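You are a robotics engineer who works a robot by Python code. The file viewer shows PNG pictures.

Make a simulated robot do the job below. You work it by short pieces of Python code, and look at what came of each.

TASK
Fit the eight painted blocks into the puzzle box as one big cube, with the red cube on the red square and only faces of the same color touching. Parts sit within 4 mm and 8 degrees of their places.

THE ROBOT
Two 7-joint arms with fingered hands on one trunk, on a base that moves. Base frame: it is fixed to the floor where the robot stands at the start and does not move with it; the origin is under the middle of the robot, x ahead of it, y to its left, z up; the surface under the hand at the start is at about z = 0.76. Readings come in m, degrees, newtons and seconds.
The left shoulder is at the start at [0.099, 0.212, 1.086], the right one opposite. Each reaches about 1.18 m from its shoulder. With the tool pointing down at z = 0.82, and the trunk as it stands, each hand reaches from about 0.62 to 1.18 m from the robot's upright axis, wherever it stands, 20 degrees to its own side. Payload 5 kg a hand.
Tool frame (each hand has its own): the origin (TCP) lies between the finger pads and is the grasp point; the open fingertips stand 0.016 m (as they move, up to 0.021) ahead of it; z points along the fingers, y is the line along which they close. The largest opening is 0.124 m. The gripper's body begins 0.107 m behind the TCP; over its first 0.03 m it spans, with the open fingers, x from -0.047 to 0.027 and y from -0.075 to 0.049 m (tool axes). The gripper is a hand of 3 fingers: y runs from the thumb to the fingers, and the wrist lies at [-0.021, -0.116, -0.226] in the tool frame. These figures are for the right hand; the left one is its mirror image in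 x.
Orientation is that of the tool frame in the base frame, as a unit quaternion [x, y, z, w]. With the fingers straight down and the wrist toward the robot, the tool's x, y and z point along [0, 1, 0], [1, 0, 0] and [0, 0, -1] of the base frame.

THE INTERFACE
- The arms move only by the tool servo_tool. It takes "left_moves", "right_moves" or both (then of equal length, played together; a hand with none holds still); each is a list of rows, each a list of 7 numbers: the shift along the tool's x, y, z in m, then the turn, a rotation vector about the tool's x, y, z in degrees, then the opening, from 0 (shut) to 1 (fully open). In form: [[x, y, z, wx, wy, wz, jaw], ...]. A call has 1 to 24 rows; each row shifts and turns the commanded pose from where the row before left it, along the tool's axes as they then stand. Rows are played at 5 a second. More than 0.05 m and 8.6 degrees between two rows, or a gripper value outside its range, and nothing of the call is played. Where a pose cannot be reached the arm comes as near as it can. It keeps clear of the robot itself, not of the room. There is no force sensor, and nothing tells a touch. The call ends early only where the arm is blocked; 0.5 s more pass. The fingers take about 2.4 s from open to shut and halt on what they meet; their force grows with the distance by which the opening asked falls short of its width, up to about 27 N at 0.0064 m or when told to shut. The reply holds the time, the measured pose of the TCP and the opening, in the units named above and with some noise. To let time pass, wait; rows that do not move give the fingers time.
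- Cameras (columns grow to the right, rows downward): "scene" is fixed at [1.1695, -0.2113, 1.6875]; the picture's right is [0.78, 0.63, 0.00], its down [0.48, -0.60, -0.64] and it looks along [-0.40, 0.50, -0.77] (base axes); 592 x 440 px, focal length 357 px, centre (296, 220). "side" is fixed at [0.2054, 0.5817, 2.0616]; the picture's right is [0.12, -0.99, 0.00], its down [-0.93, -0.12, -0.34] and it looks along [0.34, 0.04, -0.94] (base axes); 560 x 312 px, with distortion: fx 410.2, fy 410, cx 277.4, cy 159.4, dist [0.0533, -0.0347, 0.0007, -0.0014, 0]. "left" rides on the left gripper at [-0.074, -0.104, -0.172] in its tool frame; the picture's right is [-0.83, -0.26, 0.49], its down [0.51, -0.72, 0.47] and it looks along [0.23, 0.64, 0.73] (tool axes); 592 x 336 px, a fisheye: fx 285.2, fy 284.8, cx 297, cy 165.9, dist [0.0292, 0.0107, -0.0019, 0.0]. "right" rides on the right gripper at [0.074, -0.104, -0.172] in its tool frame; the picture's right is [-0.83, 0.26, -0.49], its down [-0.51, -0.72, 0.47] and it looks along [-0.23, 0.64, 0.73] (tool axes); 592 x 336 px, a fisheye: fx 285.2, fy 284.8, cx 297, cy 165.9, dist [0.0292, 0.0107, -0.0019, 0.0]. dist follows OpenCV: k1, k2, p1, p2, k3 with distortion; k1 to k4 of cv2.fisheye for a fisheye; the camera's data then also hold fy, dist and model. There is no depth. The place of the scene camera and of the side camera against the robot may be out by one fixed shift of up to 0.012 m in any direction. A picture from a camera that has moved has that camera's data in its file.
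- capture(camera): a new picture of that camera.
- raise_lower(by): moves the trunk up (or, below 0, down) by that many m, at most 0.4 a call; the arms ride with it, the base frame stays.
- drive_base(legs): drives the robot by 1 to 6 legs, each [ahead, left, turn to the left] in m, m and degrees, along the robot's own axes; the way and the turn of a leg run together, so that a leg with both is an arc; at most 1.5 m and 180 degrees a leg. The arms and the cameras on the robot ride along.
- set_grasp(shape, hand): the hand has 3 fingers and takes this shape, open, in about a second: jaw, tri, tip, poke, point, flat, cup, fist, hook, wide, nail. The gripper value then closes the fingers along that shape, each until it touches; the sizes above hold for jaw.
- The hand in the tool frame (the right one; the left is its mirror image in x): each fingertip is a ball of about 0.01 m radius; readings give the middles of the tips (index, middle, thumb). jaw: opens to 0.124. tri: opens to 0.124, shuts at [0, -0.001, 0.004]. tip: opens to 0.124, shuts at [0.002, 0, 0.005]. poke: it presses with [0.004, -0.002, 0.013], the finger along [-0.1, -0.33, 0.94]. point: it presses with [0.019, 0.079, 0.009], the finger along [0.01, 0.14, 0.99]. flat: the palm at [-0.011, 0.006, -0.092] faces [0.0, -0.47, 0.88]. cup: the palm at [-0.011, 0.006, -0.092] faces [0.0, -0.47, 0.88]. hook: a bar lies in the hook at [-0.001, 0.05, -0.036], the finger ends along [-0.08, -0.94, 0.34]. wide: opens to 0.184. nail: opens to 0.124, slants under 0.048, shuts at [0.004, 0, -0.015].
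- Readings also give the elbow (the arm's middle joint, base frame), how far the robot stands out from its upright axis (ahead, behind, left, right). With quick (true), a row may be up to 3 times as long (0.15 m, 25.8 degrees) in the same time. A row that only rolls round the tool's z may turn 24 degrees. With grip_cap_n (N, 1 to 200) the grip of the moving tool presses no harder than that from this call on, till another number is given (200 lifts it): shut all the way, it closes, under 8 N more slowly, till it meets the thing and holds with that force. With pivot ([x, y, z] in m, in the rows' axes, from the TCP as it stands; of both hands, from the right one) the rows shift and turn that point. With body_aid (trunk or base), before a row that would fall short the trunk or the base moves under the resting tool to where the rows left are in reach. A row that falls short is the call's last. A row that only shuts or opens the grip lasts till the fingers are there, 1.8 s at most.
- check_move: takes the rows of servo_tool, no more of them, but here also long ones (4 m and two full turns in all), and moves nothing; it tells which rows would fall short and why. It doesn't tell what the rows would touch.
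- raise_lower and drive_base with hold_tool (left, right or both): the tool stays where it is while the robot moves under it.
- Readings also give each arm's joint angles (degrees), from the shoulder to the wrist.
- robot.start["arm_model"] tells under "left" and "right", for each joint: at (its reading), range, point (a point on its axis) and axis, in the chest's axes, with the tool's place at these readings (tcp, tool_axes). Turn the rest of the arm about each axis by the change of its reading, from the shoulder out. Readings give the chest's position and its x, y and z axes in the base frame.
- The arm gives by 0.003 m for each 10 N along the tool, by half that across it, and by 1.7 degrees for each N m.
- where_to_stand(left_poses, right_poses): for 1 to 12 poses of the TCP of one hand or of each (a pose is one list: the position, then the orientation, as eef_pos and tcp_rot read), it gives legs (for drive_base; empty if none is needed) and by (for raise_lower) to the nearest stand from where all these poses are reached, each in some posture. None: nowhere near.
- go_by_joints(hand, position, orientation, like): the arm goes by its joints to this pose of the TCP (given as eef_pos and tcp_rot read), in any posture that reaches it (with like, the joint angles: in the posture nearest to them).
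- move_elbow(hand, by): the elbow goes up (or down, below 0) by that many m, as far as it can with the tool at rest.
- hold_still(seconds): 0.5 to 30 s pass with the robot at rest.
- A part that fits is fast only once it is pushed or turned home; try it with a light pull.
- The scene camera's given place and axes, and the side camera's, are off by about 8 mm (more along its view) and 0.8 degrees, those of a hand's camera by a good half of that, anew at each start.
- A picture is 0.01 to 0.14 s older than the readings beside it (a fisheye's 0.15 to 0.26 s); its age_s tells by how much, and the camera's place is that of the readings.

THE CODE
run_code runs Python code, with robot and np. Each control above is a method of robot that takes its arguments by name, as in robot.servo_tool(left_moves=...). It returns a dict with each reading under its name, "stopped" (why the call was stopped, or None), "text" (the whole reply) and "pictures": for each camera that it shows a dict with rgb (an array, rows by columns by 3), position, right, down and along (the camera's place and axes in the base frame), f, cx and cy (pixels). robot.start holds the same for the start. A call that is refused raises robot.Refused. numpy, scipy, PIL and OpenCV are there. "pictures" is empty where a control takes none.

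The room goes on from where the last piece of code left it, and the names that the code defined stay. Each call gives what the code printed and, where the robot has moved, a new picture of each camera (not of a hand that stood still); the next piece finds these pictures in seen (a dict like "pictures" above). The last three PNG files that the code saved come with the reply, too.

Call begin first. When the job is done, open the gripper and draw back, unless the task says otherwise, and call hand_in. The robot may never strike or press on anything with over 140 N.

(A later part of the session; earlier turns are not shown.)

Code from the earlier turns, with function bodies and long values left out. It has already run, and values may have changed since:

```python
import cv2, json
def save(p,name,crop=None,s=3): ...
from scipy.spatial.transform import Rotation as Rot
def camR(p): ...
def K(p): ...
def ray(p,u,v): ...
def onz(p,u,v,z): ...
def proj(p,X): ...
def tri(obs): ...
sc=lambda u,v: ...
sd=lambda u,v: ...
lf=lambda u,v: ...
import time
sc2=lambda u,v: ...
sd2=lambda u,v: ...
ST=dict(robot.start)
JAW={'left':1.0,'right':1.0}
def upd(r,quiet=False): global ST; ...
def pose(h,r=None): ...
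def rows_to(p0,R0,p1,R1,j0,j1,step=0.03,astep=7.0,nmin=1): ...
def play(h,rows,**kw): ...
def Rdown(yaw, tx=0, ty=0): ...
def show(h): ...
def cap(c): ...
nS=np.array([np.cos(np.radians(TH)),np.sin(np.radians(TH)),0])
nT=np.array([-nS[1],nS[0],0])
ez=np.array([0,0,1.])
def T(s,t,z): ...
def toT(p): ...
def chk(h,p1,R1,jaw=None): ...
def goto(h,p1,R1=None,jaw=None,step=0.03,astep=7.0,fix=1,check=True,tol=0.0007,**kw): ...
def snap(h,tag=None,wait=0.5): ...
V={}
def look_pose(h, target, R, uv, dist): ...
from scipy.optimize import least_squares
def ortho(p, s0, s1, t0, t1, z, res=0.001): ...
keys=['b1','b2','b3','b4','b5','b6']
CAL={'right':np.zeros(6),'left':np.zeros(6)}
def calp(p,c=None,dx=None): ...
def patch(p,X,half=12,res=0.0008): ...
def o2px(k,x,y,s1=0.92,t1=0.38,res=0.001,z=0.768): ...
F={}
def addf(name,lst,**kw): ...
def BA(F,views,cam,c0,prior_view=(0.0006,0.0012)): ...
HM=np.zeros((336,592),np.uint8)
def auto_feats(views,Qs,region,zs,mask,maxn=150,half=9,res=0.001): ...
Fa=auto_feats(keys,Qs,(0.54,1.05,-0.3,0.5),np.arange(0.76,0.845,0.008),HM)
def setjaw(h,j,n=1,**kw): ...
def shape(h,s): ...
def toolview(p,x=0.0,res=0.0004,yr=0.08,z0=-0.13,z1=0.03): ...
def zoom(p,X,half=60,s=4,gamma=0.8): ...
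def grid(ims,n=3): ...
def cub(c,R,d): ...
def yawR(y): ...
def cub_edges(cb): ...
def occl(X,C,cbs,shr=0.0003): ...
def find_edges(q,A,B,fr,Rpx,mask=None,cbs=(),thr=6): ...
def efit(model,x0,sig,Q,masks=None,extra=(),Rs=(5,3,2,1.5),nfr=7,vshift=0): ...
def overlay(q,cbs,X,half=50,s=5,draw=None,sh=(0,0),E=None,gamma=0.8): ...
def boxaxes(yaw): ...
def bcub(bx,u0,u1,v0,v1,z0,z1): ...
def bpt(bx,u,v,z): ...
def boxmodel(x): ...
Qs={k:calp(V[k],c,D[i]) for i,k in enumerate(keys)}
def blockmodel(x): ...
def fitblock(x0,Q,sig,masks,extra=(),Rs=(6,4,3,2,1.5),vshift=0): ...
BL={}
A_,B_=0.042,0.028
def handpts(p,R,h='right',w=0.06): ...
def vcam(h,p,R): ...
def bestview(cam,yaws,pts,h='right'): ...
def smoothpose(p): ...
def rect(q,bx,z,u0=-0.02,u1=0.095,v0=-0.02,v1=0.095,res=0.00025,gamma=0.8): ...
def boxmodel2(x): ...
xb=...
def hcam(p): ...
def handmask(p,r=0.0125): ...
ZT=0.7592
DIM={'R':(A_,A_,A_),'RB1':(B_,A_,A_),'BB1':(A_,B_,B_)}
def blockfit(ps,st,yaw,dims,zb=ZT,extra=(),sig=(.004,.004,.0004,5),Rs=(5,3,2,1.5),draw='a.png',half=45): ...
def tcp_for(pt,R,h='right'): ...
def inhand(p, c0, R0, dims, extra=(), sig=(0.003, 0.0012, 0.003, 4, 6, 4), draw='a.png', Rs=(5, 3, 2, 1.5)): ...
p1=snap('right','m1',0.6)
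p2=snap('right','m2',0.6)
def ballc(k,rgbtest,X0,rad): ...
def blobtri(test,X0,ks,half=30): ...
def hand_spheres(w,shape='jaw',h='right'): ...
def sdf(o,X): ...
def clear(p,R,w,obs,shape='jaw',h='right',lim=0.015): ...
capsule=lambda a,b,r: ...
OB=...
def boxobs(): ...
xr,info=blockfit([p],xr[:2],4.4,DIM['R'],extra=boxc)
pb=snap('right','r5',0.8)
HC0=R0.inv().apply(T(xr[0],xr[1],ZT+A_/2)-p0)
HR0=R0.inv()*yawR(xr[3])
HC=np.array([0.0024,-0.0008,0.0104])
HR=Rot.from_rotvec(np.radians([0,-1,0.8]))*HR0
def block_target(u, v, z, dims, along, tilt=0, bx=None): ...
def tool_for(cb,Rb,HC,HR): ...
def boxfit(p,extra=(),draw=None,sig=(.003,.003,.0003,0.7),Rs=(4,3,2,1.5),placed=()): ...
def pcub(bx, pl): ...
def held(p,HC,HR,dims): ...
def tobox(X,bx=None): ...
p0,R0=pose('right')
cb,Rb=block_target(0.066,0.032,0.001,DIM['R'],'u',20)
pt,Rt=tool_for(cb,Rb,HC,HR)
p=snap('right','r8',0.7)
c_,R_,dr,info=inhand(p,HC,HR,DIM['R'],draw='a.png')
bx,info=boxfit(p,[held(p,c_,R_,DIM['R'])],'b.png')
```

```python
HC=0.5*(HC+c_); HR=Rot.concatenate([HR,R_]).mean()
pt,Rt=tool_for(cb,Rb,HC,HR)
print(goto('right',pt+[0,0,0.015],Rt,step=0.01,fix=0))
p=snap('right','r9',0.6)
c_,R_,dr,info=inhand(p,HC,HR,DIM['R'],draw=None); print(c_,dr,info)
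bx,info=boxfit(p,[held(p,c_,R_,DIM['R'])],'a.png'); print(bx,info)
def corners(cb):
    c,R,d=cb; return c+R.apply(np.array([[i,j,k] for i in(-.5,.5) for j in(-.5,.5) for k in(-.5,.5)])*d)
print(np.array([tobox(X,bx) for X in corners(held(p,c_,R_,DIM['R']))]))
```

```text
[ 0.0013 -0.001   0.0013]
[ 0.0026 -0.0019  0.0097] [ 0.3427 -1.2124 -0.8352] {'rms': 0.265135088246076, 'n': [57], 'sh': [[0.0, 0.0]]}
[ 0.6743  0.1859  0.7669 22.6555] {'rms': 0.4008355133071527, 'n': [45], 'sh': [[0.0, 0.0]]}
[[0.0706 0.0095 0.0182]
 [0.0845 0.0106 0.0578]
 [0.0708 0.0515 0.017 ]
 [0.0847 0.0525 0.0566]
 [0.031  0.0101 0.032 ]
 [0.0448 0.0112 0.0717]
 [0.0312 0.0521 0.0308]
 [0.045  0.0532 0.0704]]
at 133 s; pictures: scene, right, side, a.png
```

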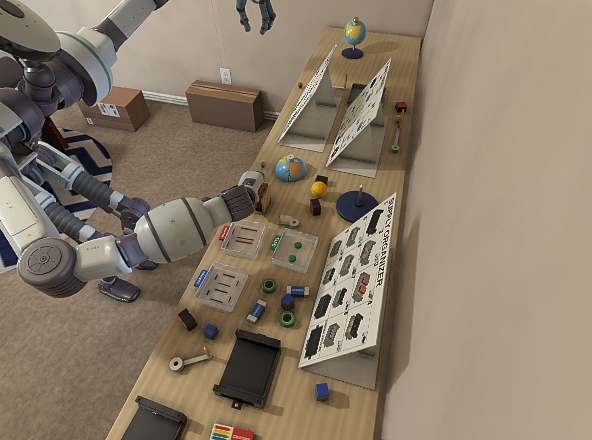

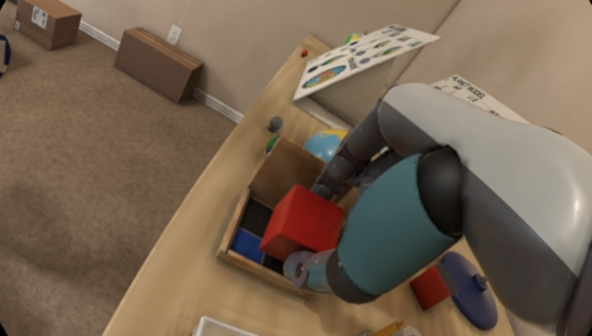

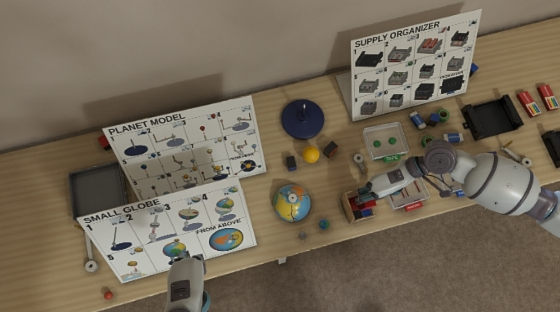

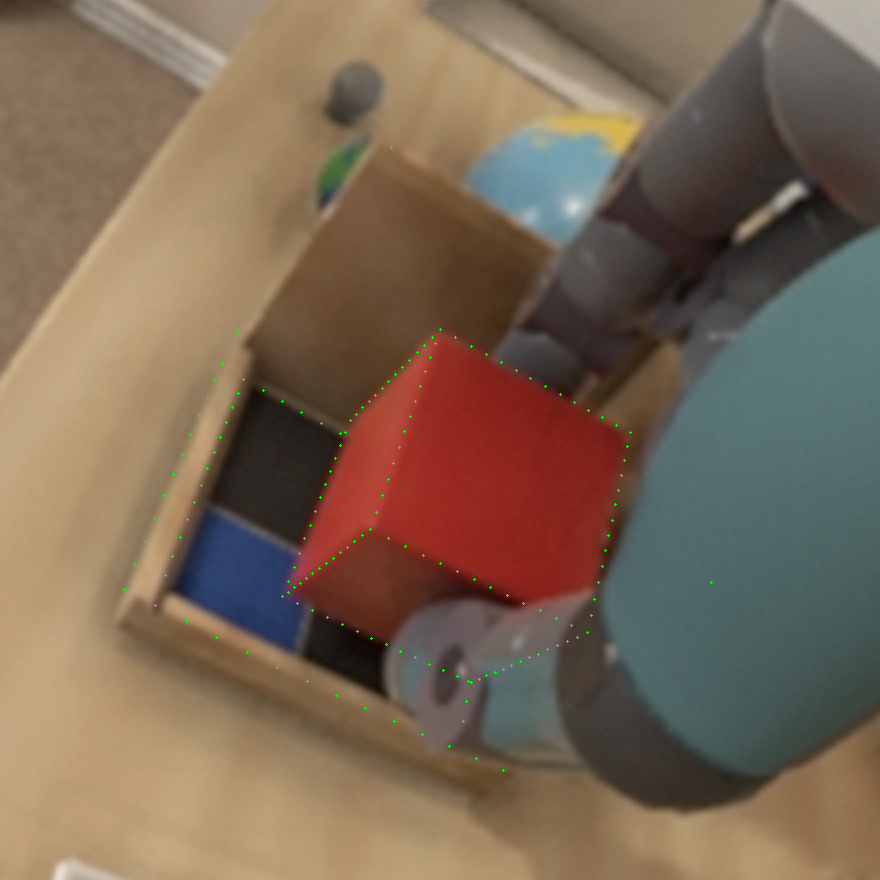

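```python
def rel(h,d,jaw=None,step=0.005,**kw):
    p0,R0=pose(h); j=JAW[h] if jaw is None else jaw
    r=play(h,rows_to(p0,R0,p0+np.array(d,float),R0,JAW[h],j,step),**kw)
    if r.get('stopped'): raise RuntimeError('stopped')
    return pose(h)[0]-p0
def bv(du,dv,dz):
    U,Vv=boxaxes(xb[3]); return du*U+dv*Vv+dz*ez
print(rel('right',bv(-0.004,0.001,-0.004))); print(rel('right',bv(0,0,-0.0125),step=0.003))
p=snap('right','r10',0.6); print(ST['right_width'],ST['right_fingertips'])
c_,R_,dr,info=inhand(p,HC,HR,DIM['R'],draw=None); print(c_,dr,info)
bx,info=boxfit(p,[held(p,c_,R_,DIM['R'])],'a.png'); print(bx,info)
print(np.array([tobox(X,bx) for X in corners(held(p,c_,R_,DIM['R']))])[::2])
```

```text
[-0.0023  0.0017 -0.0051]
[-0.0019  0.002  -0.0111]
0.0401 [[0.0011, 0.0292, 0.0052], [-0.0133, -0.0036, -0.0639], [-0.0008, -0.0296, 0.0042]]
[ 0.0028 -0.0014  0.0087] [ 0.26    1.7964 -0.9464] {'rms': 0.26966014983411046, 'n': [55], 'sh': [[0.0, 0.0]]}
[ 0.6737  0.1858  0.7669 22.6045] {'rms': 0.17967590047018597, 'n': [40], 'sh': [[0.0, 0.0]]}
[[0.0649 0.0126 0.0019]
 [0.066  0.0546 0.0028]
 [0.0253 0.0133 0.0158]
 [0.0263 0.0553 0.0167]]
at 135 s; pictures: scene, right, side, a.png
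```

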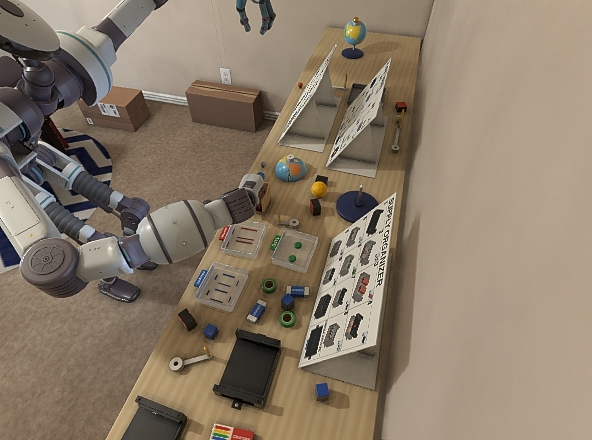

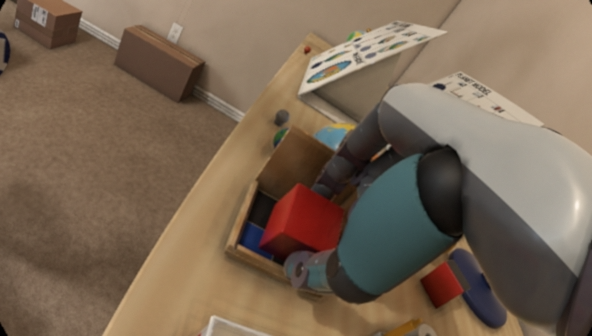

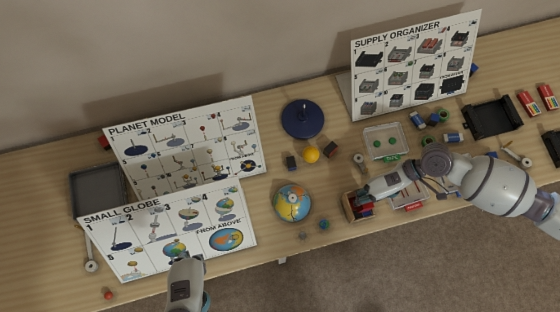

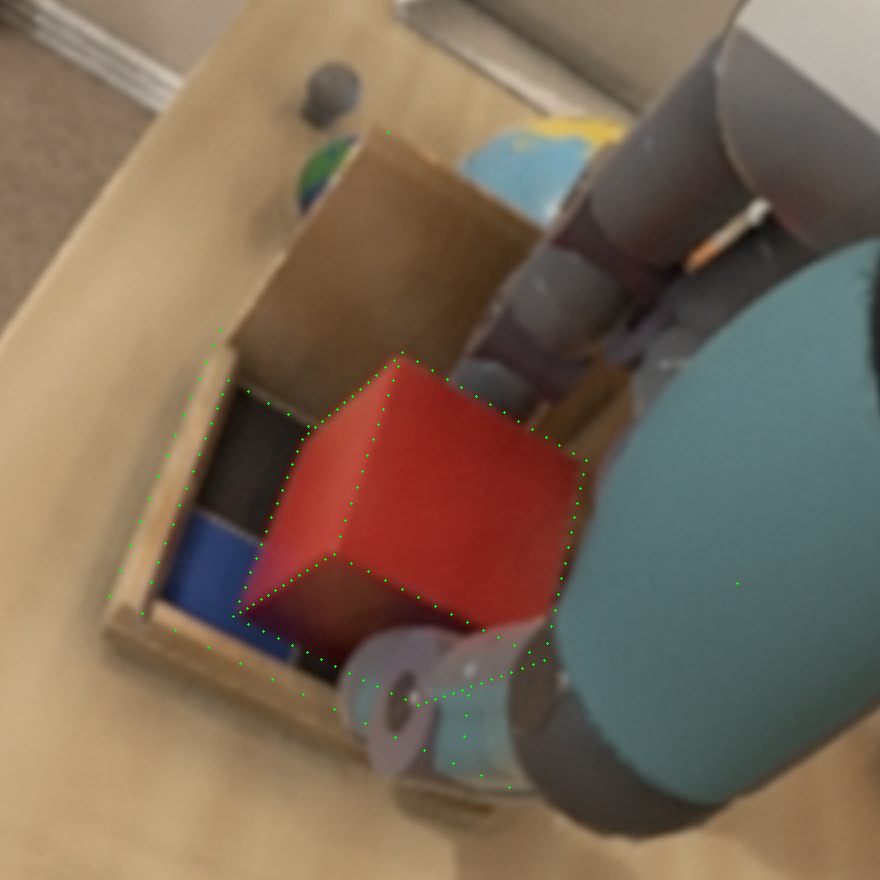

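```python
setjaw('right',0.38); setjaw('right',0.43)
pa=snap('right','r11',0.4); print(ST['right_width'])
rel('right',bv(0,0,0.024),step=0.004)
pb=snap('right','r12',0.4)
rel('right',bv(0.01,0,0.05),step=0.015)
goto('right',bpt(xb,0.06,0.02,0.115),Rdown(100),fix=0)
p=snap('right','r13',0.6)
save(np.hstack([zoom(q,bpt(xb,.035,.035,.03),90,3)[0] for q in(pa,pb,p)]),'a.png',None,1)
```

```text
Traceback (most recent call last):
  File "code32", line 3, in <module>
    pa=snap('right','r11',0.4); print(ST['right_width'])
  File "code6", line 30, in snap
    if wait: upd(robot.hold_still(seconds=wait))
                 ~~~~~~~~~~~~~~~~^^^^^^^^^^^^^^
Refused: 0.4 is not a number from 0.5 to 30
at 137 s; pictures: scene, right, side
```

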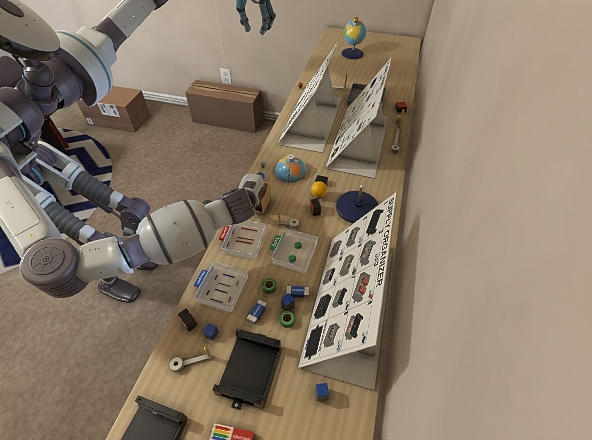

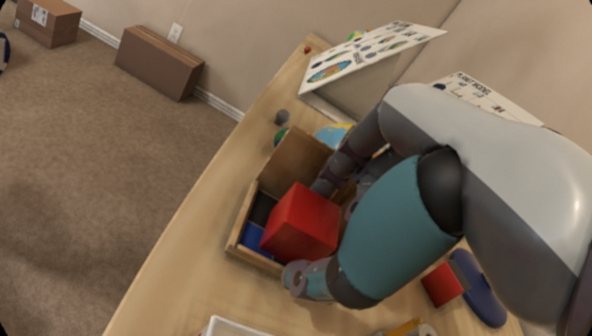

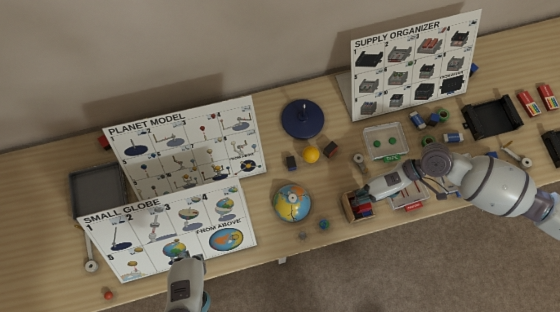

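```python
pa=snap('right','r11',0.5); print(ST['right_width'])
rel('right',bv(0,0,0.027),step=0.004)
pb=snap('right','r12',0.5)
rel('right',bv(0.01,0,0.05),step=0.015)
goto('right',bpt(xb,0.03,-0.02,0.125),Rdown(100),fix=0)
p=snap('right','r13',0.6)
save(np.hstack([zoom(q,bpt(xb,.035,.035,.03),85,3)[0] for q in(pa,pb,p)]),'a.png',None,1)
```

```text
0.0539
at 143 s; pictures: scene, right, side, a.png
```

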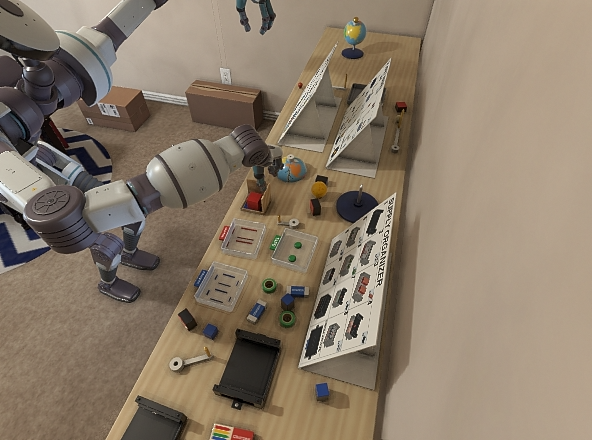

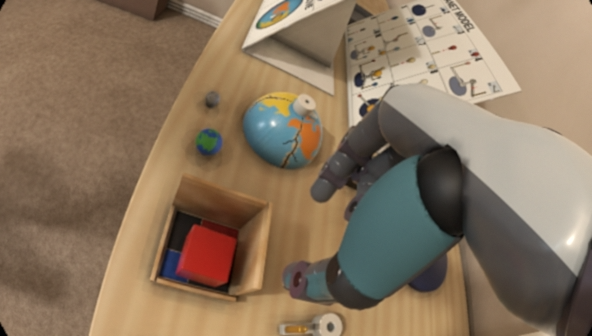

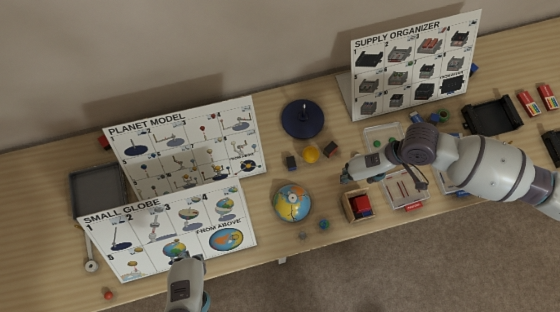

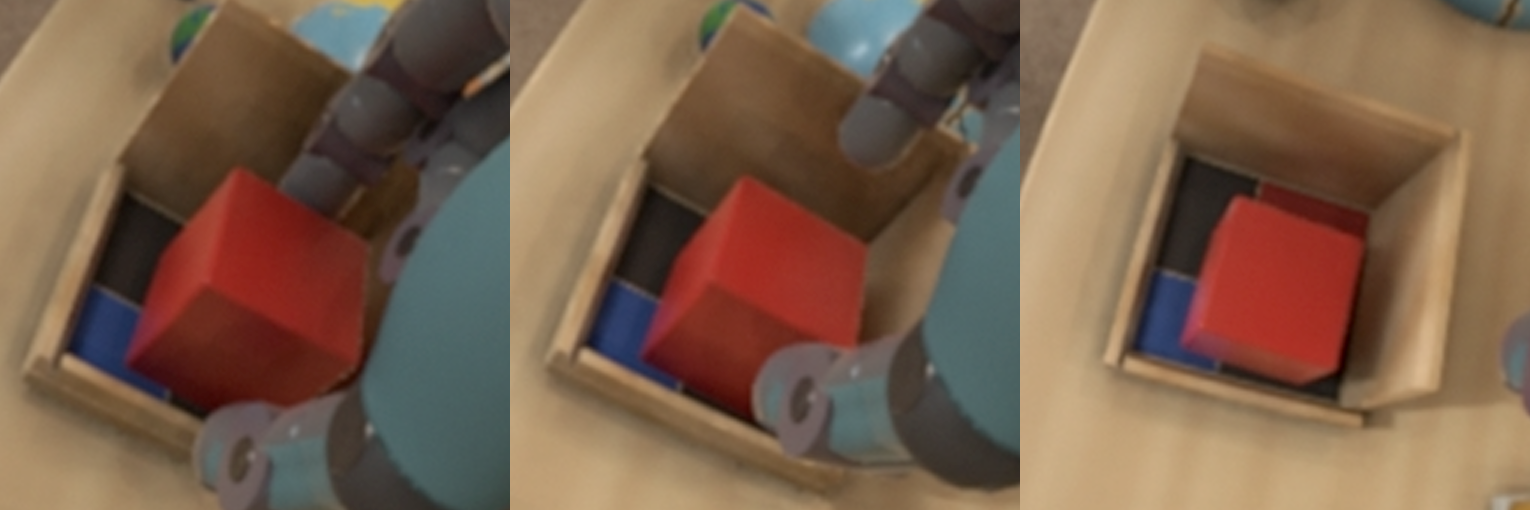

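```python
PL={}
def scenefit(ps,free,draw='a.png',Rs=(5,3,2,1.5),psig=(.004,.004,4),half=80,s=5):
    # fits box pose per view and the in-box pose of the blocks named in free; others fixed
    Q=[hcam(p) for p in ps]; Ms=[handmask(p) for p in ps]; names=list(PL)
    def unpack(x):
        D={n:np.array(PL[n],float) for n in names}
        for i,n in enumerate(free): D[n][[0,1,3]]=x[4+3*i:7+3*i]
        return D
    def model(x):
        D=unpack(x); Pn=0.0711;H=0.0705;wo=0.0072;lo=0.0778;h=0.0068
        cbs=[bcub(x,-.0075,-.0015,-.0075,.0725,-.007,.071),bcub(x,-.0075,.0725,-.0075,-.0015,-.007,.071),bcub(x,.0725,.078,-.0075,.078,-.007,h),bcub(x,-.0075,.078,.0725,.078,-.007,h)]
        S=[((0,0,0),(0,Pn,0)),((0,0,0),(Pn,0,0)),((Pn,0,0),(Pn,Pn,0)),((0,Pn,0),(Pn,Pn,0)),
           ((-wo,-wo,H),(-wo,.0725,H)),((-wo,-wo,H),(.0725,-wo,H)),((lo,-wo,h),(lo,lo,h)),((-wo,lo,h),(lo,lo,h))]
        E=[np.array([[bpt(x,*a),bpt(x,*b)] for a,b in S])]
        for n in names:
            c_=pcub(x,D[n]); cbs.append(c_); E.append(cub_edges((c_[0],c_[1],c_[2]-0.0005)))
        return np.concatenate(E),cbs
    x0=np.r_[xb[:4],np.ravel([[PL[n][0],PL[n][1],PL[n][3]] for n in free])]
    x,info=efit(model,x0,[.003,.003,.0005,1]+list(psig)*len(free),Q,Ms,(),Rs,nfr=12,vshift=0.8 if len(ps)>1 else 0)
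    D=unpack(x)
    if draw:
        E,cbs=model(x); save(np.hstack([overlay(q,cbs,bpt(x,.035,.035,0.035),half,s,E=E,sh=sh) for q,sh in zip(Q,info['sh'])]),draw,None,1)
    for n in free: print(n,'u %.1f..%.1f v %.1f..%.1f dyaw %.1f'%(*(1000*(D[n][0]+np.array([-.5,.5])*D[n][4])),*(1000*(D[n][1]+np.array([-.5,.5])*D[n][5])),D[n][3]))
    print('box',x[:4],info)
    return x[:4],D
PL['R']=[0.045,0.034,0,0,A_,A_,A_]
bx,D=scenefit([p],['R']); PL.update(D)
def clamp_pose(along,lat,z,f_thumb,f_fing,h='right',tilt=0):
    R=Rdown(xb[3]+(90 if along=='u' else 0)); m=(f_thumb+f_fing)/2
    c_=bpt(xb,m,lat,z) if along=='u' else bpt(xb,lat,m,z)
    return c_-R.apply([0,-0.001,0.004]),R,(f_thumb-f_fing-0.001)/0.124
def allobs(skip=()): return {**OB,**boxobs(),**{n:pcub(xb,pl) for n,pl in PL.items() if n not in skip}}
r=PL['R']
for a in [('v',r[0],0.022,r[1]+0.026,-0.0125),('v',r[0],0.022,0.0405,-0.0075),('u',0.0195,0.022,r[0]+0.026,-0.0125),('u',0.0195,0.022,0.0405,-0.0075)]:
    pp,R,j=clamp_pose(*a); print(a,j,clear(pp,R,j*0.124,allobs(['R'])))
```

```text
R u 24.5..66.5 v 10.5..52.5 dyaw -1.9
box [ 0.6721  0.1814  0.7711 22.422 ] {'rms': 0.5756343136650623, 'n': [151], 'sh': [[0.0, 0.0]]}
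('v', np.float64(0.045529353776805045), 0.022, np.float64(0.05752717244075321), -0.0125) 0.5566707454899452 {'Fwall': (4.7, 'middle'), 'Rlip': (13.2, 'middle'), 'Nlip': (6.1, 'thumb'), 'floor': (12.2, 'thumb')}
('v', np.float64(0.045529353776805045), 0.022, 0.0405, -0.0075) 0.3790322580645161 {'Fwall': (-0.3, 'index'), 'Rlip': (10.4, 'middle'), 'floor': (12.2, 'thumb')}
('u', 0.0195, 0.022, np.float64(0.07152935377680504), -0.0125) 0.6695915627161697 {'Lwall': (4.7, 'middle'), 'Fwall': (5.5, 'middle'), 'Rlip': (5.4, 'thumb'), 'floor': (12.4, 'thumb')}
('u', 0.0195, 0.022, 0.0405, -0.0075) 0.3790322580645161 {'Lwall': (-0.3, 'middle'), 'Fwall': (0.9, 'middle'), 'floor': (12.2, 'thumb')}
at 143 s; pictures: a.png
```

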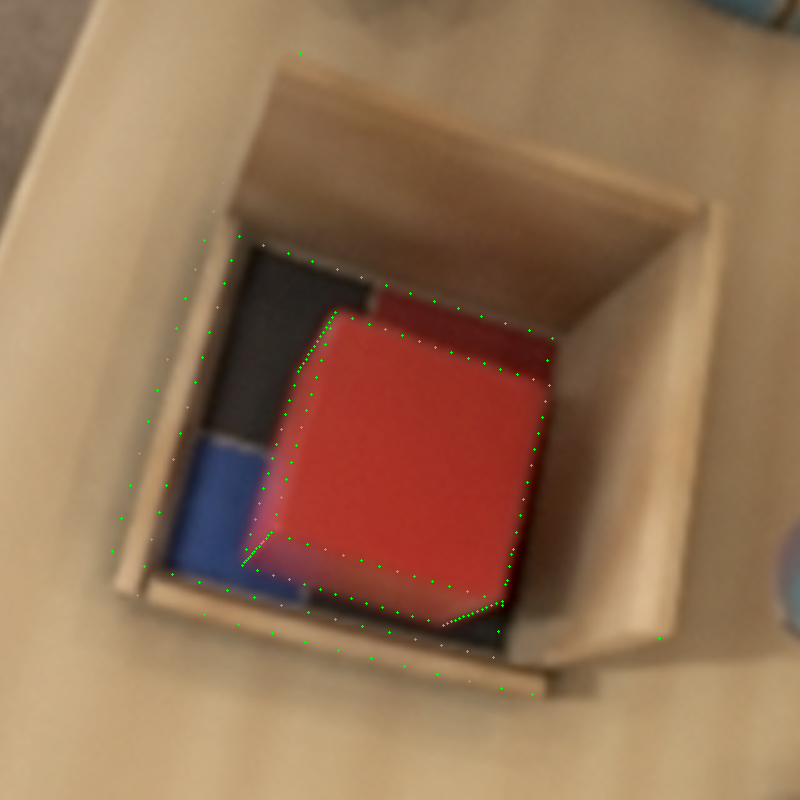

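```python
def efit(model,x0,sig,Q,masks=None,extra=(),Rs=(5,3,2,1.5),nfr=7,vshift=0):
    x0=np.array(x0,float); sig=np.array(sig,float); x=x0.copy(); fr=np.linspace(0.12,0.88,nfr); nq=len(Q); sh=np.zeros((nq,2))
    for Rpx in Rs:
        E,cbs=model(x); M=[]
        for i,q in enumerate(Q):
            q2=dict(q); q2['cx']=q['cx']+sh[i,0]; q2['cy']=q['cy']+sh[i,1]
            M.append(find_edges(q2,E[:,0],E[:,1],fr,Rpx,None if masks is None else masks[i],list(cbs)+list(extra)))
        def res(y):
            xx=x0+y[:len(x0)]*sig; s_=y[len(x0):].reshape(nq,2)*vshift
            E,_=model(xx); X=(E[:,0][:,None]+(E[:,1]-E[:,0])[:,None]*fr[None,:,None]).reshape(-1,3)
            r=np.concatenate([((proj(q,X[m[0]])+s_[i]-m[1][m[0]])*m[2][m[0]]).sum(1)*m[3][m[0]] for i,(q,m) in enumerate(zip(Q,M))])
            k=0.35*Rpx; r=np.sign(r)*k*np.sqrt(np.log1p((r/k)**2))
            return np.r_[r/0.8,y]
        s=least_squares(res,np.r_[(x-x0)/sig,(sh/max(vshift,1e-9)).ravel()],max_nfev=15)
        x=x0+s.x[:len(x0)]*sig; sh=s.x[len(x0):].reshape(nq,2)*vshift
    return x,dict(rms=round(float(np.sqrt(np.mean(s.fun[:-len(s.x)]**2))*0.8),2),n=[int(m[0].sum()) for m in M],sh=sh.round(1).tolist())
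PL['R']=[0.045,0.034,0,0,A_,A_,A_]
bx,D=scenefit([p,pb],['R'],Rs=(3,2,1.5)); PL.update(D)
```

```text
R u 24.1..66.1 v 11.0..53.0 dyaw -1.5
box [ 0.6736  0.1821  0.768  22.7277] {'rms': 0.36, 'n': [143, 128], 'sh': [[-0.4, 0.0], [0.8, -1.1]]}
at 143 s; pictures: a.png
```

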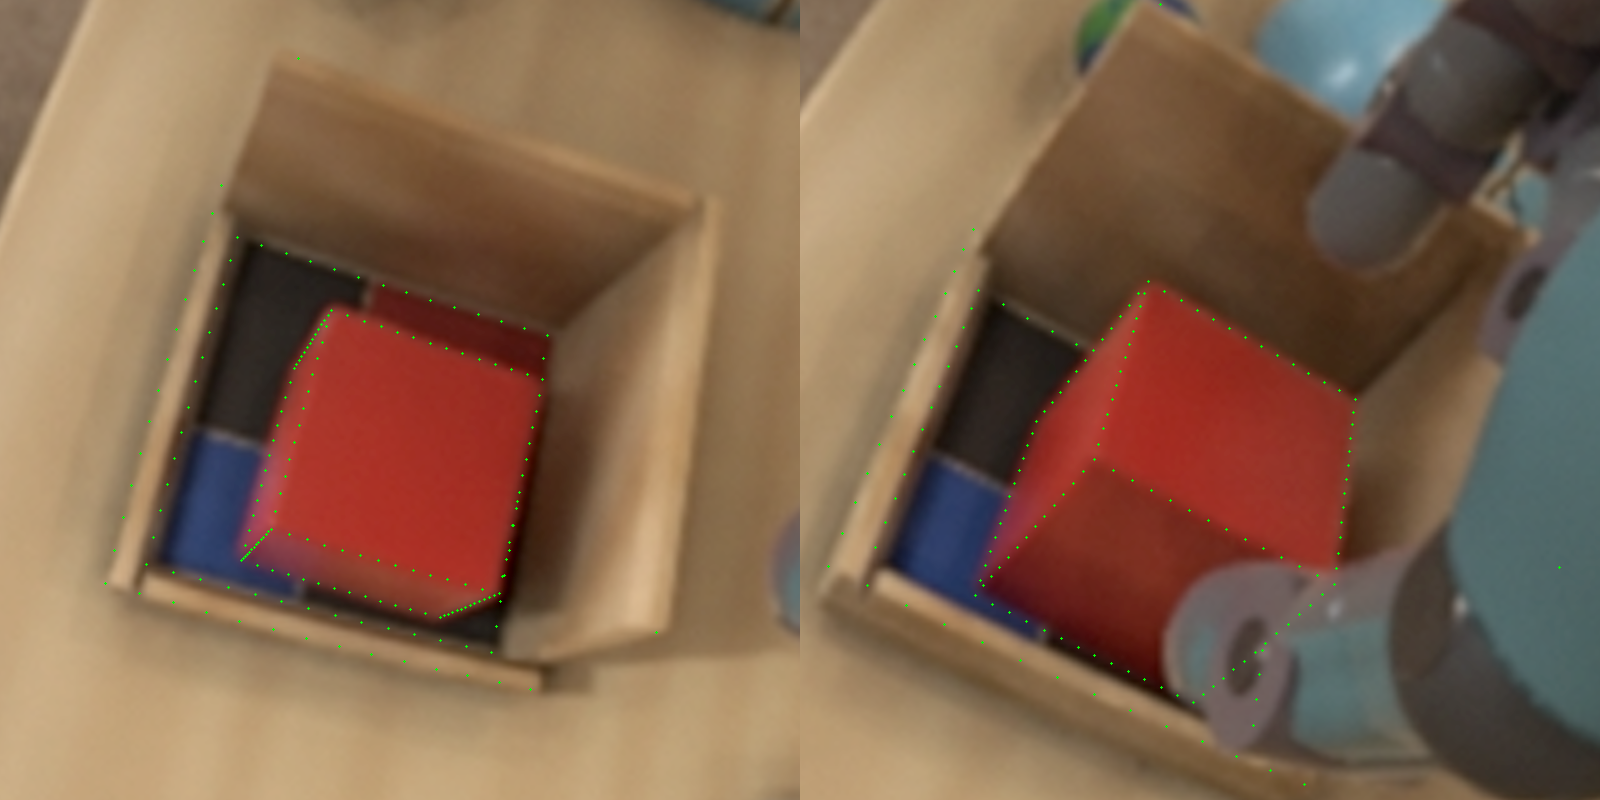

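```python
V['m1']=p1; V['m2']=p2
keys2=keys+['c1','c2','m1','m2','r1','r3','r8','r13']
for k in keys2: V['s'+k]=smoothpose(V[k])
Fall={**F,**Fa}
c0,D0,X3,f,sg=BA(Fall,keys,'right',CAL['right'],(0.0008,0.0015))
def bad(X):
    s,t,z=toT(X); return (0.70<s<0.84 and 0.11<t<0.23) or z>0.85
F2={}
masks={k:handmask(V[k],0.016) if k not in keys else HM for k in keys2}
for k in ['r8']: cv2.circle(masks[k],(300,225),55,1,-1)
for n,Xp in X3.items():
    if bad(Xp): continue
    F2[n]={'s'+k:uv for k,uv in Fall[n].items()}
    for k in keys2[6:]:
        if 0.59<toT(Xp)[0]<0.69 and 0.10<toT(Xp)[1]<0.19 and k in('r13',): continue
        q=calp(V['s'+k]); pj,uvj=patch(q,Xp,13,0.001)
        if uvj.min()<2 or uvj[...,0].max()>589 or uvj[...,1].max()>333 or masks[k][uvj[...,1].astype(int),uvj[...,0].astype(int)].any(): continue
        dirs={j:(Qs[j]['position']-Xp)/np.linalg.norm(Qs[j]['position']-Xp) for j in Fall[n]}
        j=max(dirs,key=lambda j:dirs[j]@(q['position']-Xp))
        Xj=onz(Qs[j],*Fall[n][j],Xp[2]); ref,_=patch(Qs[j],Xj,9,0.001)
        m=cv2.matchTemplate(pj,ref,cv2.TM_CCOEFF_NORMED); y,x=np.unravel_index(m.argmax(),m.shape)
        if 0<y<8 and 0<x<8 and m[y,x]>0.88:
            dy=0.5*(m[y-1,x]-m[y+1,x])/(m[y-1,x]-2*m[y,x]+m[y+1,x]); dx=0.5*(m[y,x-1]-m[y,x+1])/(m[y,x-1]-2*m[y,x]+m[y,x+1])
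            F2[n]['s'+k]=proj(q,Xp-(y+dy-4)*0.001*nS-(x+dx-4)*0.001*nT)[0]
print({k:sum('s'+k in d for d in F2.values()) for k in keys2})
t0=time.time()
c2_,D2,X4,f,sg=BA(F2,['s'+k for k in keys2],'right',CAL['right'],(0.0008,0.0015))
print(c2_,sg,CAL['right']); print(D2); print({n:toT(x) for n,x in X4.items() if n in F},time.time()-t0)
```

```text
{'b1': 78, 'b2': 67, 'b3': 63, 'b4': 36, 'b5': 51, 'b6': 48, 'c1': 37, 'c2': 29, 'm1': 49, 'm2': 23, 'r1': 31, 'r3': 8, 'r8': 8, 'r13': 18}
[-0.0076 -0.002   0.0066 -0.0027 -0.001  -0.0088] [0.0007 0.0005 0.001  0.0016 0.0013 0.002 ] [-0.0069 -0.0012  0.0041 -0.0019 -0.0019 -0.0106]
[[ 0.0003 -0.     -0.0008 -0.0005  0.0007  0.0008]
 [-0.0006 -0.0001  0.0005  0.0005  0.0006 -0.0008]
 [-0.      0.0002  0.0002  0.0004  0.0003  0.0008]
 [-0.0006  0.0002  0.      0.0006  0.0001 -0.0001]
 [-0.0001  0.0001  0.0001  0.0004 -0.     -0.0006]
 [ 0.0003 -0.0004 -0.0012  0.0002 -0.0005 -0.0002]
 [ 0.     -0.0003 -0.0002  0.0013 -0.0003 -0.    ]
 [-0.0001 -0.0006  0.0015 -0.0004 -0.0004 -0.0004]
 [ 0.0004  0.0002  0.0004 -0.0011 -0.001   0.0001]
 [ 0.0002  0.0003  0.0007 -0.0002 -0.0002  0.002 ]
 [ 0.0002 -0.0002 -0.0012 -0.     -0.0002 -0.0002]
 [ 0.0001  0.0003 -0.0018 -0.      0.0002  0.    ]
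 [ 0.0001 -0.0003  0.0008  0.0003  0.0003 -0.0006]
 [-0.0002  0.0004 -0.0001 -0.0001  0.001  -0.0002]]
{'cross': array([0.6323, 0.1422, 0.7685]), 'hub': array([0.7946, 0.0958, 0.7781]), 'g1': array([0.8308, 0.0159, 0.768 ]), 'earth': array([0.613 , 0.2717, 0.7802]), 'mark': array([0.707 , 0.0165, 0.7653]), 'wallcorner': array([0.6805, 0.1916, 0.8388])} 10.182015180587769
at 143 s; pictures: none, as the robot has not moved
```

```python
CAL['right']=c2_
Qs={k:calp(V['s'+k],c2_,D2[i]) for i,k in enumerate(keys2)}
x0=[0.6745,0.1845,0.7685,22.6, 0.0711,0.074,0.0015,0.0075,0.071,0.007,0.0785,0.0065]
xb,info=efit(boxmodel2,x0,[.002,.002,.0005,1,.002,.001,.0002,.001,.003,.002,.002,.0001],[Qs[k] for k in keys2[:9]],Rs=(2,1.5,1.5),vshift=0.3,nfr=12); print(xb,info)
boxc=list(boxobs().values())
for n,x0,ks in [('R',[0.7455,0.184,0.7615,5.3,.042,.042,.042],keys+['c1','r1']),('RB1',[0.847,0.178,0.7615,52,.028,.042,.042],['b1','b2','b5','b6','c1','c2']),('BB1',[0.835,0.317,0.7615,20,.042,.028,.028],['b1','b3','b5','b6','c1','m1','m2','r3'])]:
    x,info=efit(blockmodel,x0,[.004,.004,.0007,5,.002,.002,.002],[Qs[k] for k in ks],[masks[k] for k in ks],boxc,(3,2,1.5),vshift=0.3); BL[n]=x; print(n,x,info['rms'])
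for k in ['r7','r8','r9']:
    print(inhand(V[k],HC,HR,DIM['R'],draw=None))
bx,D=scenefit([p,pb],['R'],Rs=(3,2,1.5)); PL.update(D)
```

```text
[ 0.674   0.1848  0.7685 22.5465  0.0703  0.074   0.0015  0.0067  0.0713  0.007   0.0779  0.0065] {'rms': 0.3, 'n': [116, 128, 132, 134, 95, 135, 89, 113, 128], 'sh': [[-0.2, 0.1], [-0.1, -0.1], [0.0, -0.0], [0.3, -0.0], [-0.5, 0.1], [-0.1, -0.3], [-0.3, -0.1], [0.0, 0.3], [0.1, 0.0]]}
R [0.745  0.1844 0.7613 4.9199 0.041  0.041  0.0407] 0.2
RB1 [ 0.8471  0.1779  0.7614 51.6773  0.0256  0.0411  0.0417] 0.24
BB1 [ 0.8364  0.3167  0.7617 19.8855  0.0401  0.0268  0.0272] 0.23
(array([ 0.0036, -0.0005,  0.0103]), Rotation.from_matrix(array([[-0.0291,  0.9987,  0.0418],
                            [ 0.9986,  0.0309, -0.0431],
                            [-0.0443,  0.0405, -0.9982]])), array([-2.3811, -0.168 ,  1.2392]), {'rms': 0.21, 'n': [46], 'sh': [[0.0, 0.0]]})
(array([ 0.0031, -0.0004,  0.011 ]), Rotation.from_matrix(array([[-0.0065,  0.9983,  0.0582],
                            [ 1.    ,  0.0062,  0.0049],
                            [ 0.0046,  0.0582, -0.9983]])), array([ 0.4263, -1.1342, -0.063 ]), {'rms': 0.27, 'n': [53], 'sh': [[0.0, 0.0]]})
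(array([ 0.0032, -0.0007,  0.0102]), Rotation.from_matrix(array([[ 0.0015,  0.9982,  0.0605],
                            [ 1.    , -0.0016,  0.001 ],
                            [ 0.0011,  0.0605, -0.9982]])), array([ 0.2248, -1.2672, -0.5157]), {'rms': 0.24, 'n': [56], 'sh': [[0.0, 0.0]]})
R u 24.3..66.3 v 10.9..52.9 dyaw -2.0
box [ 0.673   0.1838  0.7689 22.6049] {'rms': 0.32, 'n': [147, 128], 'sh': [[-0.7, 0.2], [0.2, -0.4]]}
at 143 s; pictures: a.png
```

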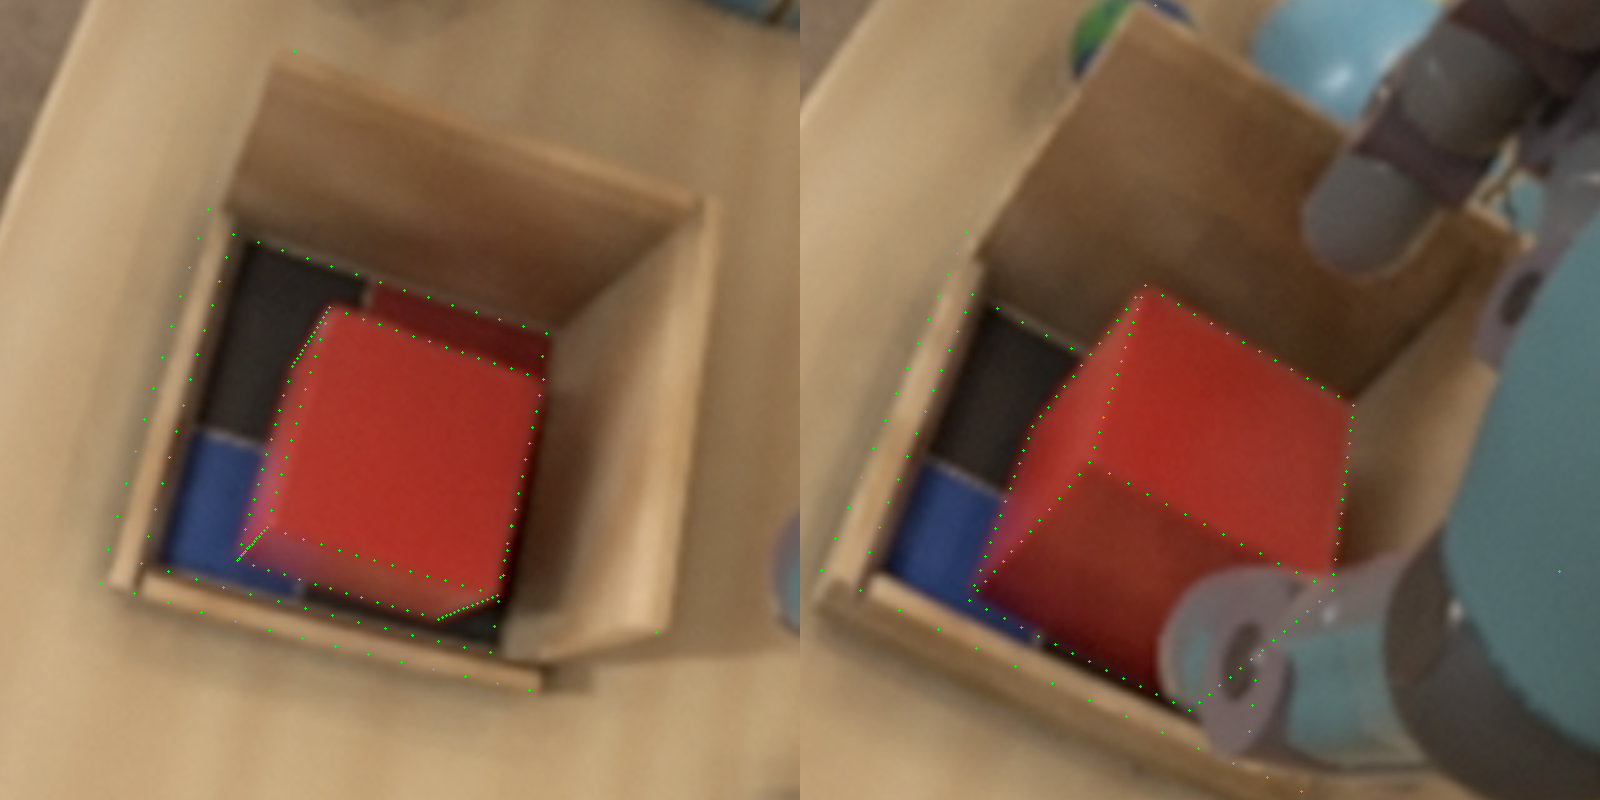

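```python
A_,B_=0.0415,0.0277; ZT=0.7615
DIM={'R':(A_,A_,A_),'RB1':(B_,A_,A_),'BB1':(A_,B_,B_)}
OB['table']=cub(T(0.85,0.3,ZT-0.02),yawR(22),[0.6,3,0.04])
PL['R'][4:]=A_
def boxedges(x):
    Pn=0.0703;H=0.071;wo=0.0067;lo=0.0765;h=0.007
    cbs=[bcub(x,-.007,-.0015,-.007,.072,-.007,.0712),bcub(x,-.007,.072,-.007,-.0015,-.007,.0712),bcub(x,.072,.0767,-.007,.0767,-.007,h),bcub(x,-.007,.0767,.072,.0767,-.007,h)]
    S=[((0,0,0),(0,Pn,0)),((0,0,0),(Pn,0,0)),((Pn,0,0),(Pn,Pn,0)),((0,Pn,0),(Pn,Pn,0)),
       ((-wo,-wo,H),(-wo,.072,H)),((-wo,-wo,H),(.072,-wo,H)),((lo,-wo,h),(lo,lo,h)),((-wo,lo,h),(lo,lo,h))]
    return np.array([[bpt(x,*a),bpt(x,*b)] for a,b in S]),cbs
def scenefit(ps,free,draw='a.png',Rs=(4,3,2,1.5),psig=(.004,.004,4),half=80,s=5,extra=(),bsig=(.003,.003,.0004,1)):
    Q=[hcam(p) for p in ps]; Ms=[handmask(p) for p in ps]; names=list(PL)
    def unpack(x):
        D={n:np.array(PL[n],float) for n in names}
        for i,n in enumerate(free): D[n][[0,1,3]]=x[4+3*i:7+3*i]
        return D
    def model(x):
        D=unpack(x); E,cbs=boxedges(x); E=[E]
        for n in names:
            c_=pcub(x,D[n]); cbs.append(c_); E.append(cub_edges((c_[0],c_[1],c_[2]-0.0005)))
        return np.concatenate(E),cbs
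    x0=np.r_[xb[:4],np.ravel([[PL[n][0],PL[n][1],PL[n][3]] for n in free])]
    x,info=efit(model,x0,list(bsig)+list(psig)*len(free),Q,Ms,extra,Rs,nfr=12,vshift=0.8 if len(ps)>1 else 0)
    D=unpack(x)
    if draw:
        E,cbs=model(x)
        if len(extra): E=np.concatenate([E]+[cub_edges(c_) for c_ in extra])
        save(np.hstack([overlay(q,cbs+list(extra),bpt(x,.035,.035,0.035),half,s,E=E,sh=sh) for q,sh in zip(Q,info['sh'])]),draw,None,1)
    for n in free: print(n,'u %.1f..%.1f v %.1f..%.1f dyaw %.1f'%(*(1000*(D[n][0]+np.array([-.5,.5])*D[n][4])),*(1000*(D[n][1]+np.array([-.5,.5])*D[n][5])),D[n][3]))
    print('box',x[:4],info)
    return x[:4],D
def boxobs():
    return dict(zip(['Lwall','Fwall','Rlip','Nlip','floor'],boxedges(xb)[1]+[bcub(xb,-.007,.0767,-.007,.0767,-.007,0)]))
WO=-0.007
def clamp_in(along,lat,z,f0,skip,gap=0.005,hover=0.105):
    pp,R,j=clamp_pose(along,lat,z,f0+gap,WO-0.005)
    print('clear',clear(pp,R,j*0.124,allobs()))
    top=pp.copy(); top[2]=xb[2]+hover
    q,_=pose('right')
    if q[2]<top[2]-0.003: goto('right',[q[0],q[1],top[2]],fix=0)
    goto('right',top,R,jaw=j,fix=1)
    print(goto('right',pp+[0,0,0.01],R,step=0.015,fix=0),goto('right',pp,R,step=0.01,fix=0))
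def clamp_go(along,lat,z,f1,squeeze=0.004,capn=3):
    pp,R,j=clamp_pose(along,lat,z,f1+0.002,WO-0.002)
    p0,R0=pose('right')
    play('right',rows_to(p0,R0,pp,R0,JAW['right'],j,0.002,nmin=2),grip_cap_n=capn); w1=ST['right_width']
    setjaw('right',j-(0.004+squeeze)/0.124,2); print('asked',j*0.124,'w',w1,ST['right_width'],ST['right_fingertips'])
def clamp_out(hover=0.105):
    setjaw('right',ST['right_width']/0.124+0.085)
    q,_=pose('right'); goto('right',[q[0],q[1],xb[2]+hover],step=0.015,fix=0)
shape('right','jaw')
r=PL['R']
clamp_in('v',r[0],0.022,r[1]+A_/2,['R'])
pa=snap('right',None,0.5); save(zoom(pa,bpt(xb,.04,.03,.03),90,4)[0],'a.png',None,1)
```

```text
clear {'Fwall': (4.7, 'index'), 'Rlip': (13.1, 'middle'), 'Nlip': (5.9, 'thumb'), 'floor': (12.2, 'thumb'), 'R': (4.2, 'thumb')}
[ 0.0002 -0.0023  0.0007] [ 0.0004  0.0023 -0.0012]
at 150 s; pictures: scene, right, side, a.png
```

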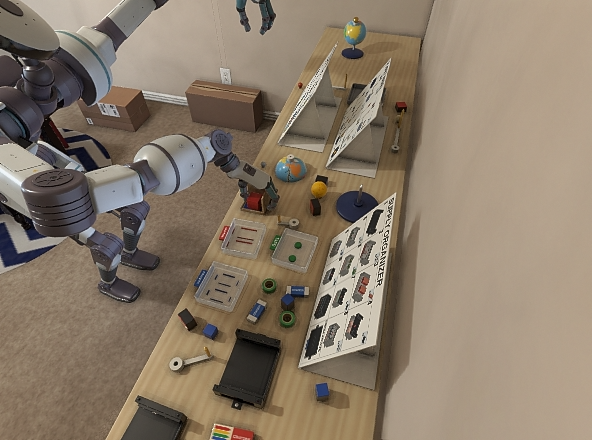

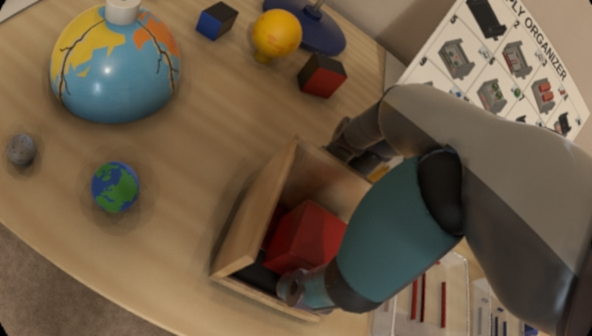

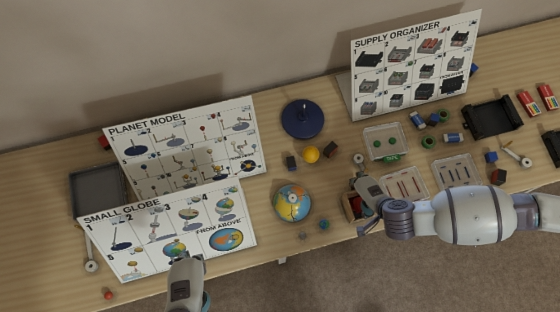

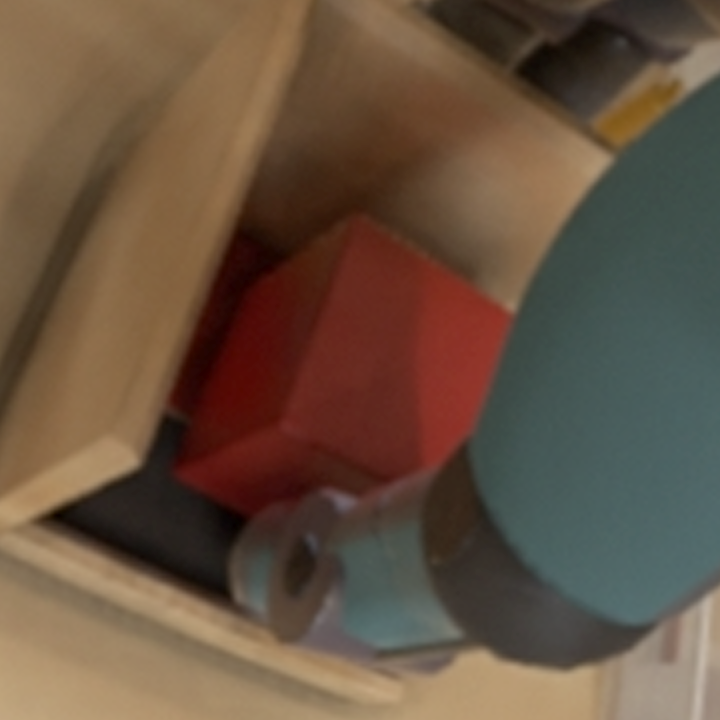

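```python
CMD={h:pose(h) for h in('left','right')}
def play(h,rows,**kw):
    r=None
    for i in range(0,len(rows),24):
        part=rows[i:i+24]
        r=upd(robot.servo_tool(**{h+'_moves':part},**kw)); JAW[h]=part[-1][6]
        p,R=CMD[h]
        for row in part: p=p+R.apply(row[:3]); R=R*Rot.from_rotvec(np.radians(row[3:6]))
        pm,Rm=pose(h); moved=np.abs(np.array(part)[:,:6]).sum()>1e-6
        if np.linalg.norm(pm-p)>0.005 or np.degrees((R.inv()*Rm).magnitude())>1.5 or r.get('stopped'):
            print('re-anchor',h,(pm-p).round(4),round(np.degrees((R.inv()*Rm).magnitude()),1)); p,R=pm,Rm
        elif moved: p=p+0.25*(pm-p); R=R*Rot.from_rotvec(0.3*(R.inv()*Rm).as_rotvec())
        CMD[h]=(p,R)
        if r.get('stopped'): break
    return r
def resync():
    for h in('left','right'): CMD[h]=pose(h)
def goto(h,p1,R1=None,jaw=None,step=0.03,astep=7.0,fix=0,check=True,**kw):
    p0,R0=CMD[h]; p1=np.array(p1,float); R1=R0 if R1 is None else R1
    j1=JAW[h] if jaw is None else jaw
    rows=rows_to(p0,R0,p1,R1,JAW[h],j1,step,astep)
    if check:
        t=chk(h,p1,R1,j1)
        if not t.startswith('every row'): print(t); raise RuntimeError('unreachable')
    r=play(h,rows,**kw)
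    if r.get('stopped'): raise RuntimeError('stopped '+str(r['stopped']))
    if np.linalg.norm(pose(h)[0]-p1)>0.008: raise RuntimeError('large error '+str(pose(h)[0]-p1))
    return pose(h)[0]-p1
def rel(h,d,jaw=None,step=0.005,**kw):
    p0,R0=CMD[h]; pm=pose(h)[0]; j=JAW[h] if jaw is None else jaw
    r=play(h,rows_to(p0,R0,p0+np.array(d,float),R0,JAW[h],j,step),**kw)
    if r.get('stopped'): raise RuntimeError('stopped')
    return pose(h)[0]-pm
def clamp_go(along,lat,z,f1,squeeze=0.003,capn=3):
    pp,R,j=clamp_pose(along,lat,z,f1+0.002,WO-0.002)
    p0,R0=CMD['right']
    play('right',rows_to(p0,R0,pp,R0,JAW['right'],j,0.002,nmin=2),grip_cap_n=capn); w1=ST['right_width']
    setjaw('right',j-(0.004+squeeze)/0.124,2); print('asked',round(j*0.124,4),'w',w1,ST['right_width'],ST['right_fingertips'],pose('right')[0]-pp)
clamp_go('v',r[0],0.022,A_-0.0015)
pb=snap('right',None,0.5)
clamp_out()
goto('right',bpt(xb,0.03,-0.02,0.125),Rdown(100))
p=snap('right',None,0.6)
PL['R'][1]=0.0195
bx,D=scenefit([p],['R']); PL.update(D)
save(zoom(pb,bpt(xb,.04,.03,.03),90,4)[0],'b.png',None,1)
```

```text
asked 0.05 w 0.0527 0.0444 [[0.0079, 0.0316, 0.0056], [-0.0153, 0.0318, 0.0053], [0.0002, -0.0334, 0.0039]] [-0.0008 -0.0011 -0.0006]
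R u 26.0..67.5 v -1.2..40.3 dyaw 0.8
box [ 0.6747  0.1838  0.7689 23.3733] {'rms': 0.36, 'n': [167], 'sh': [[0.0, 0.0]]}
at 159 s; pictures: scene, right, side, a.png, b.png
```

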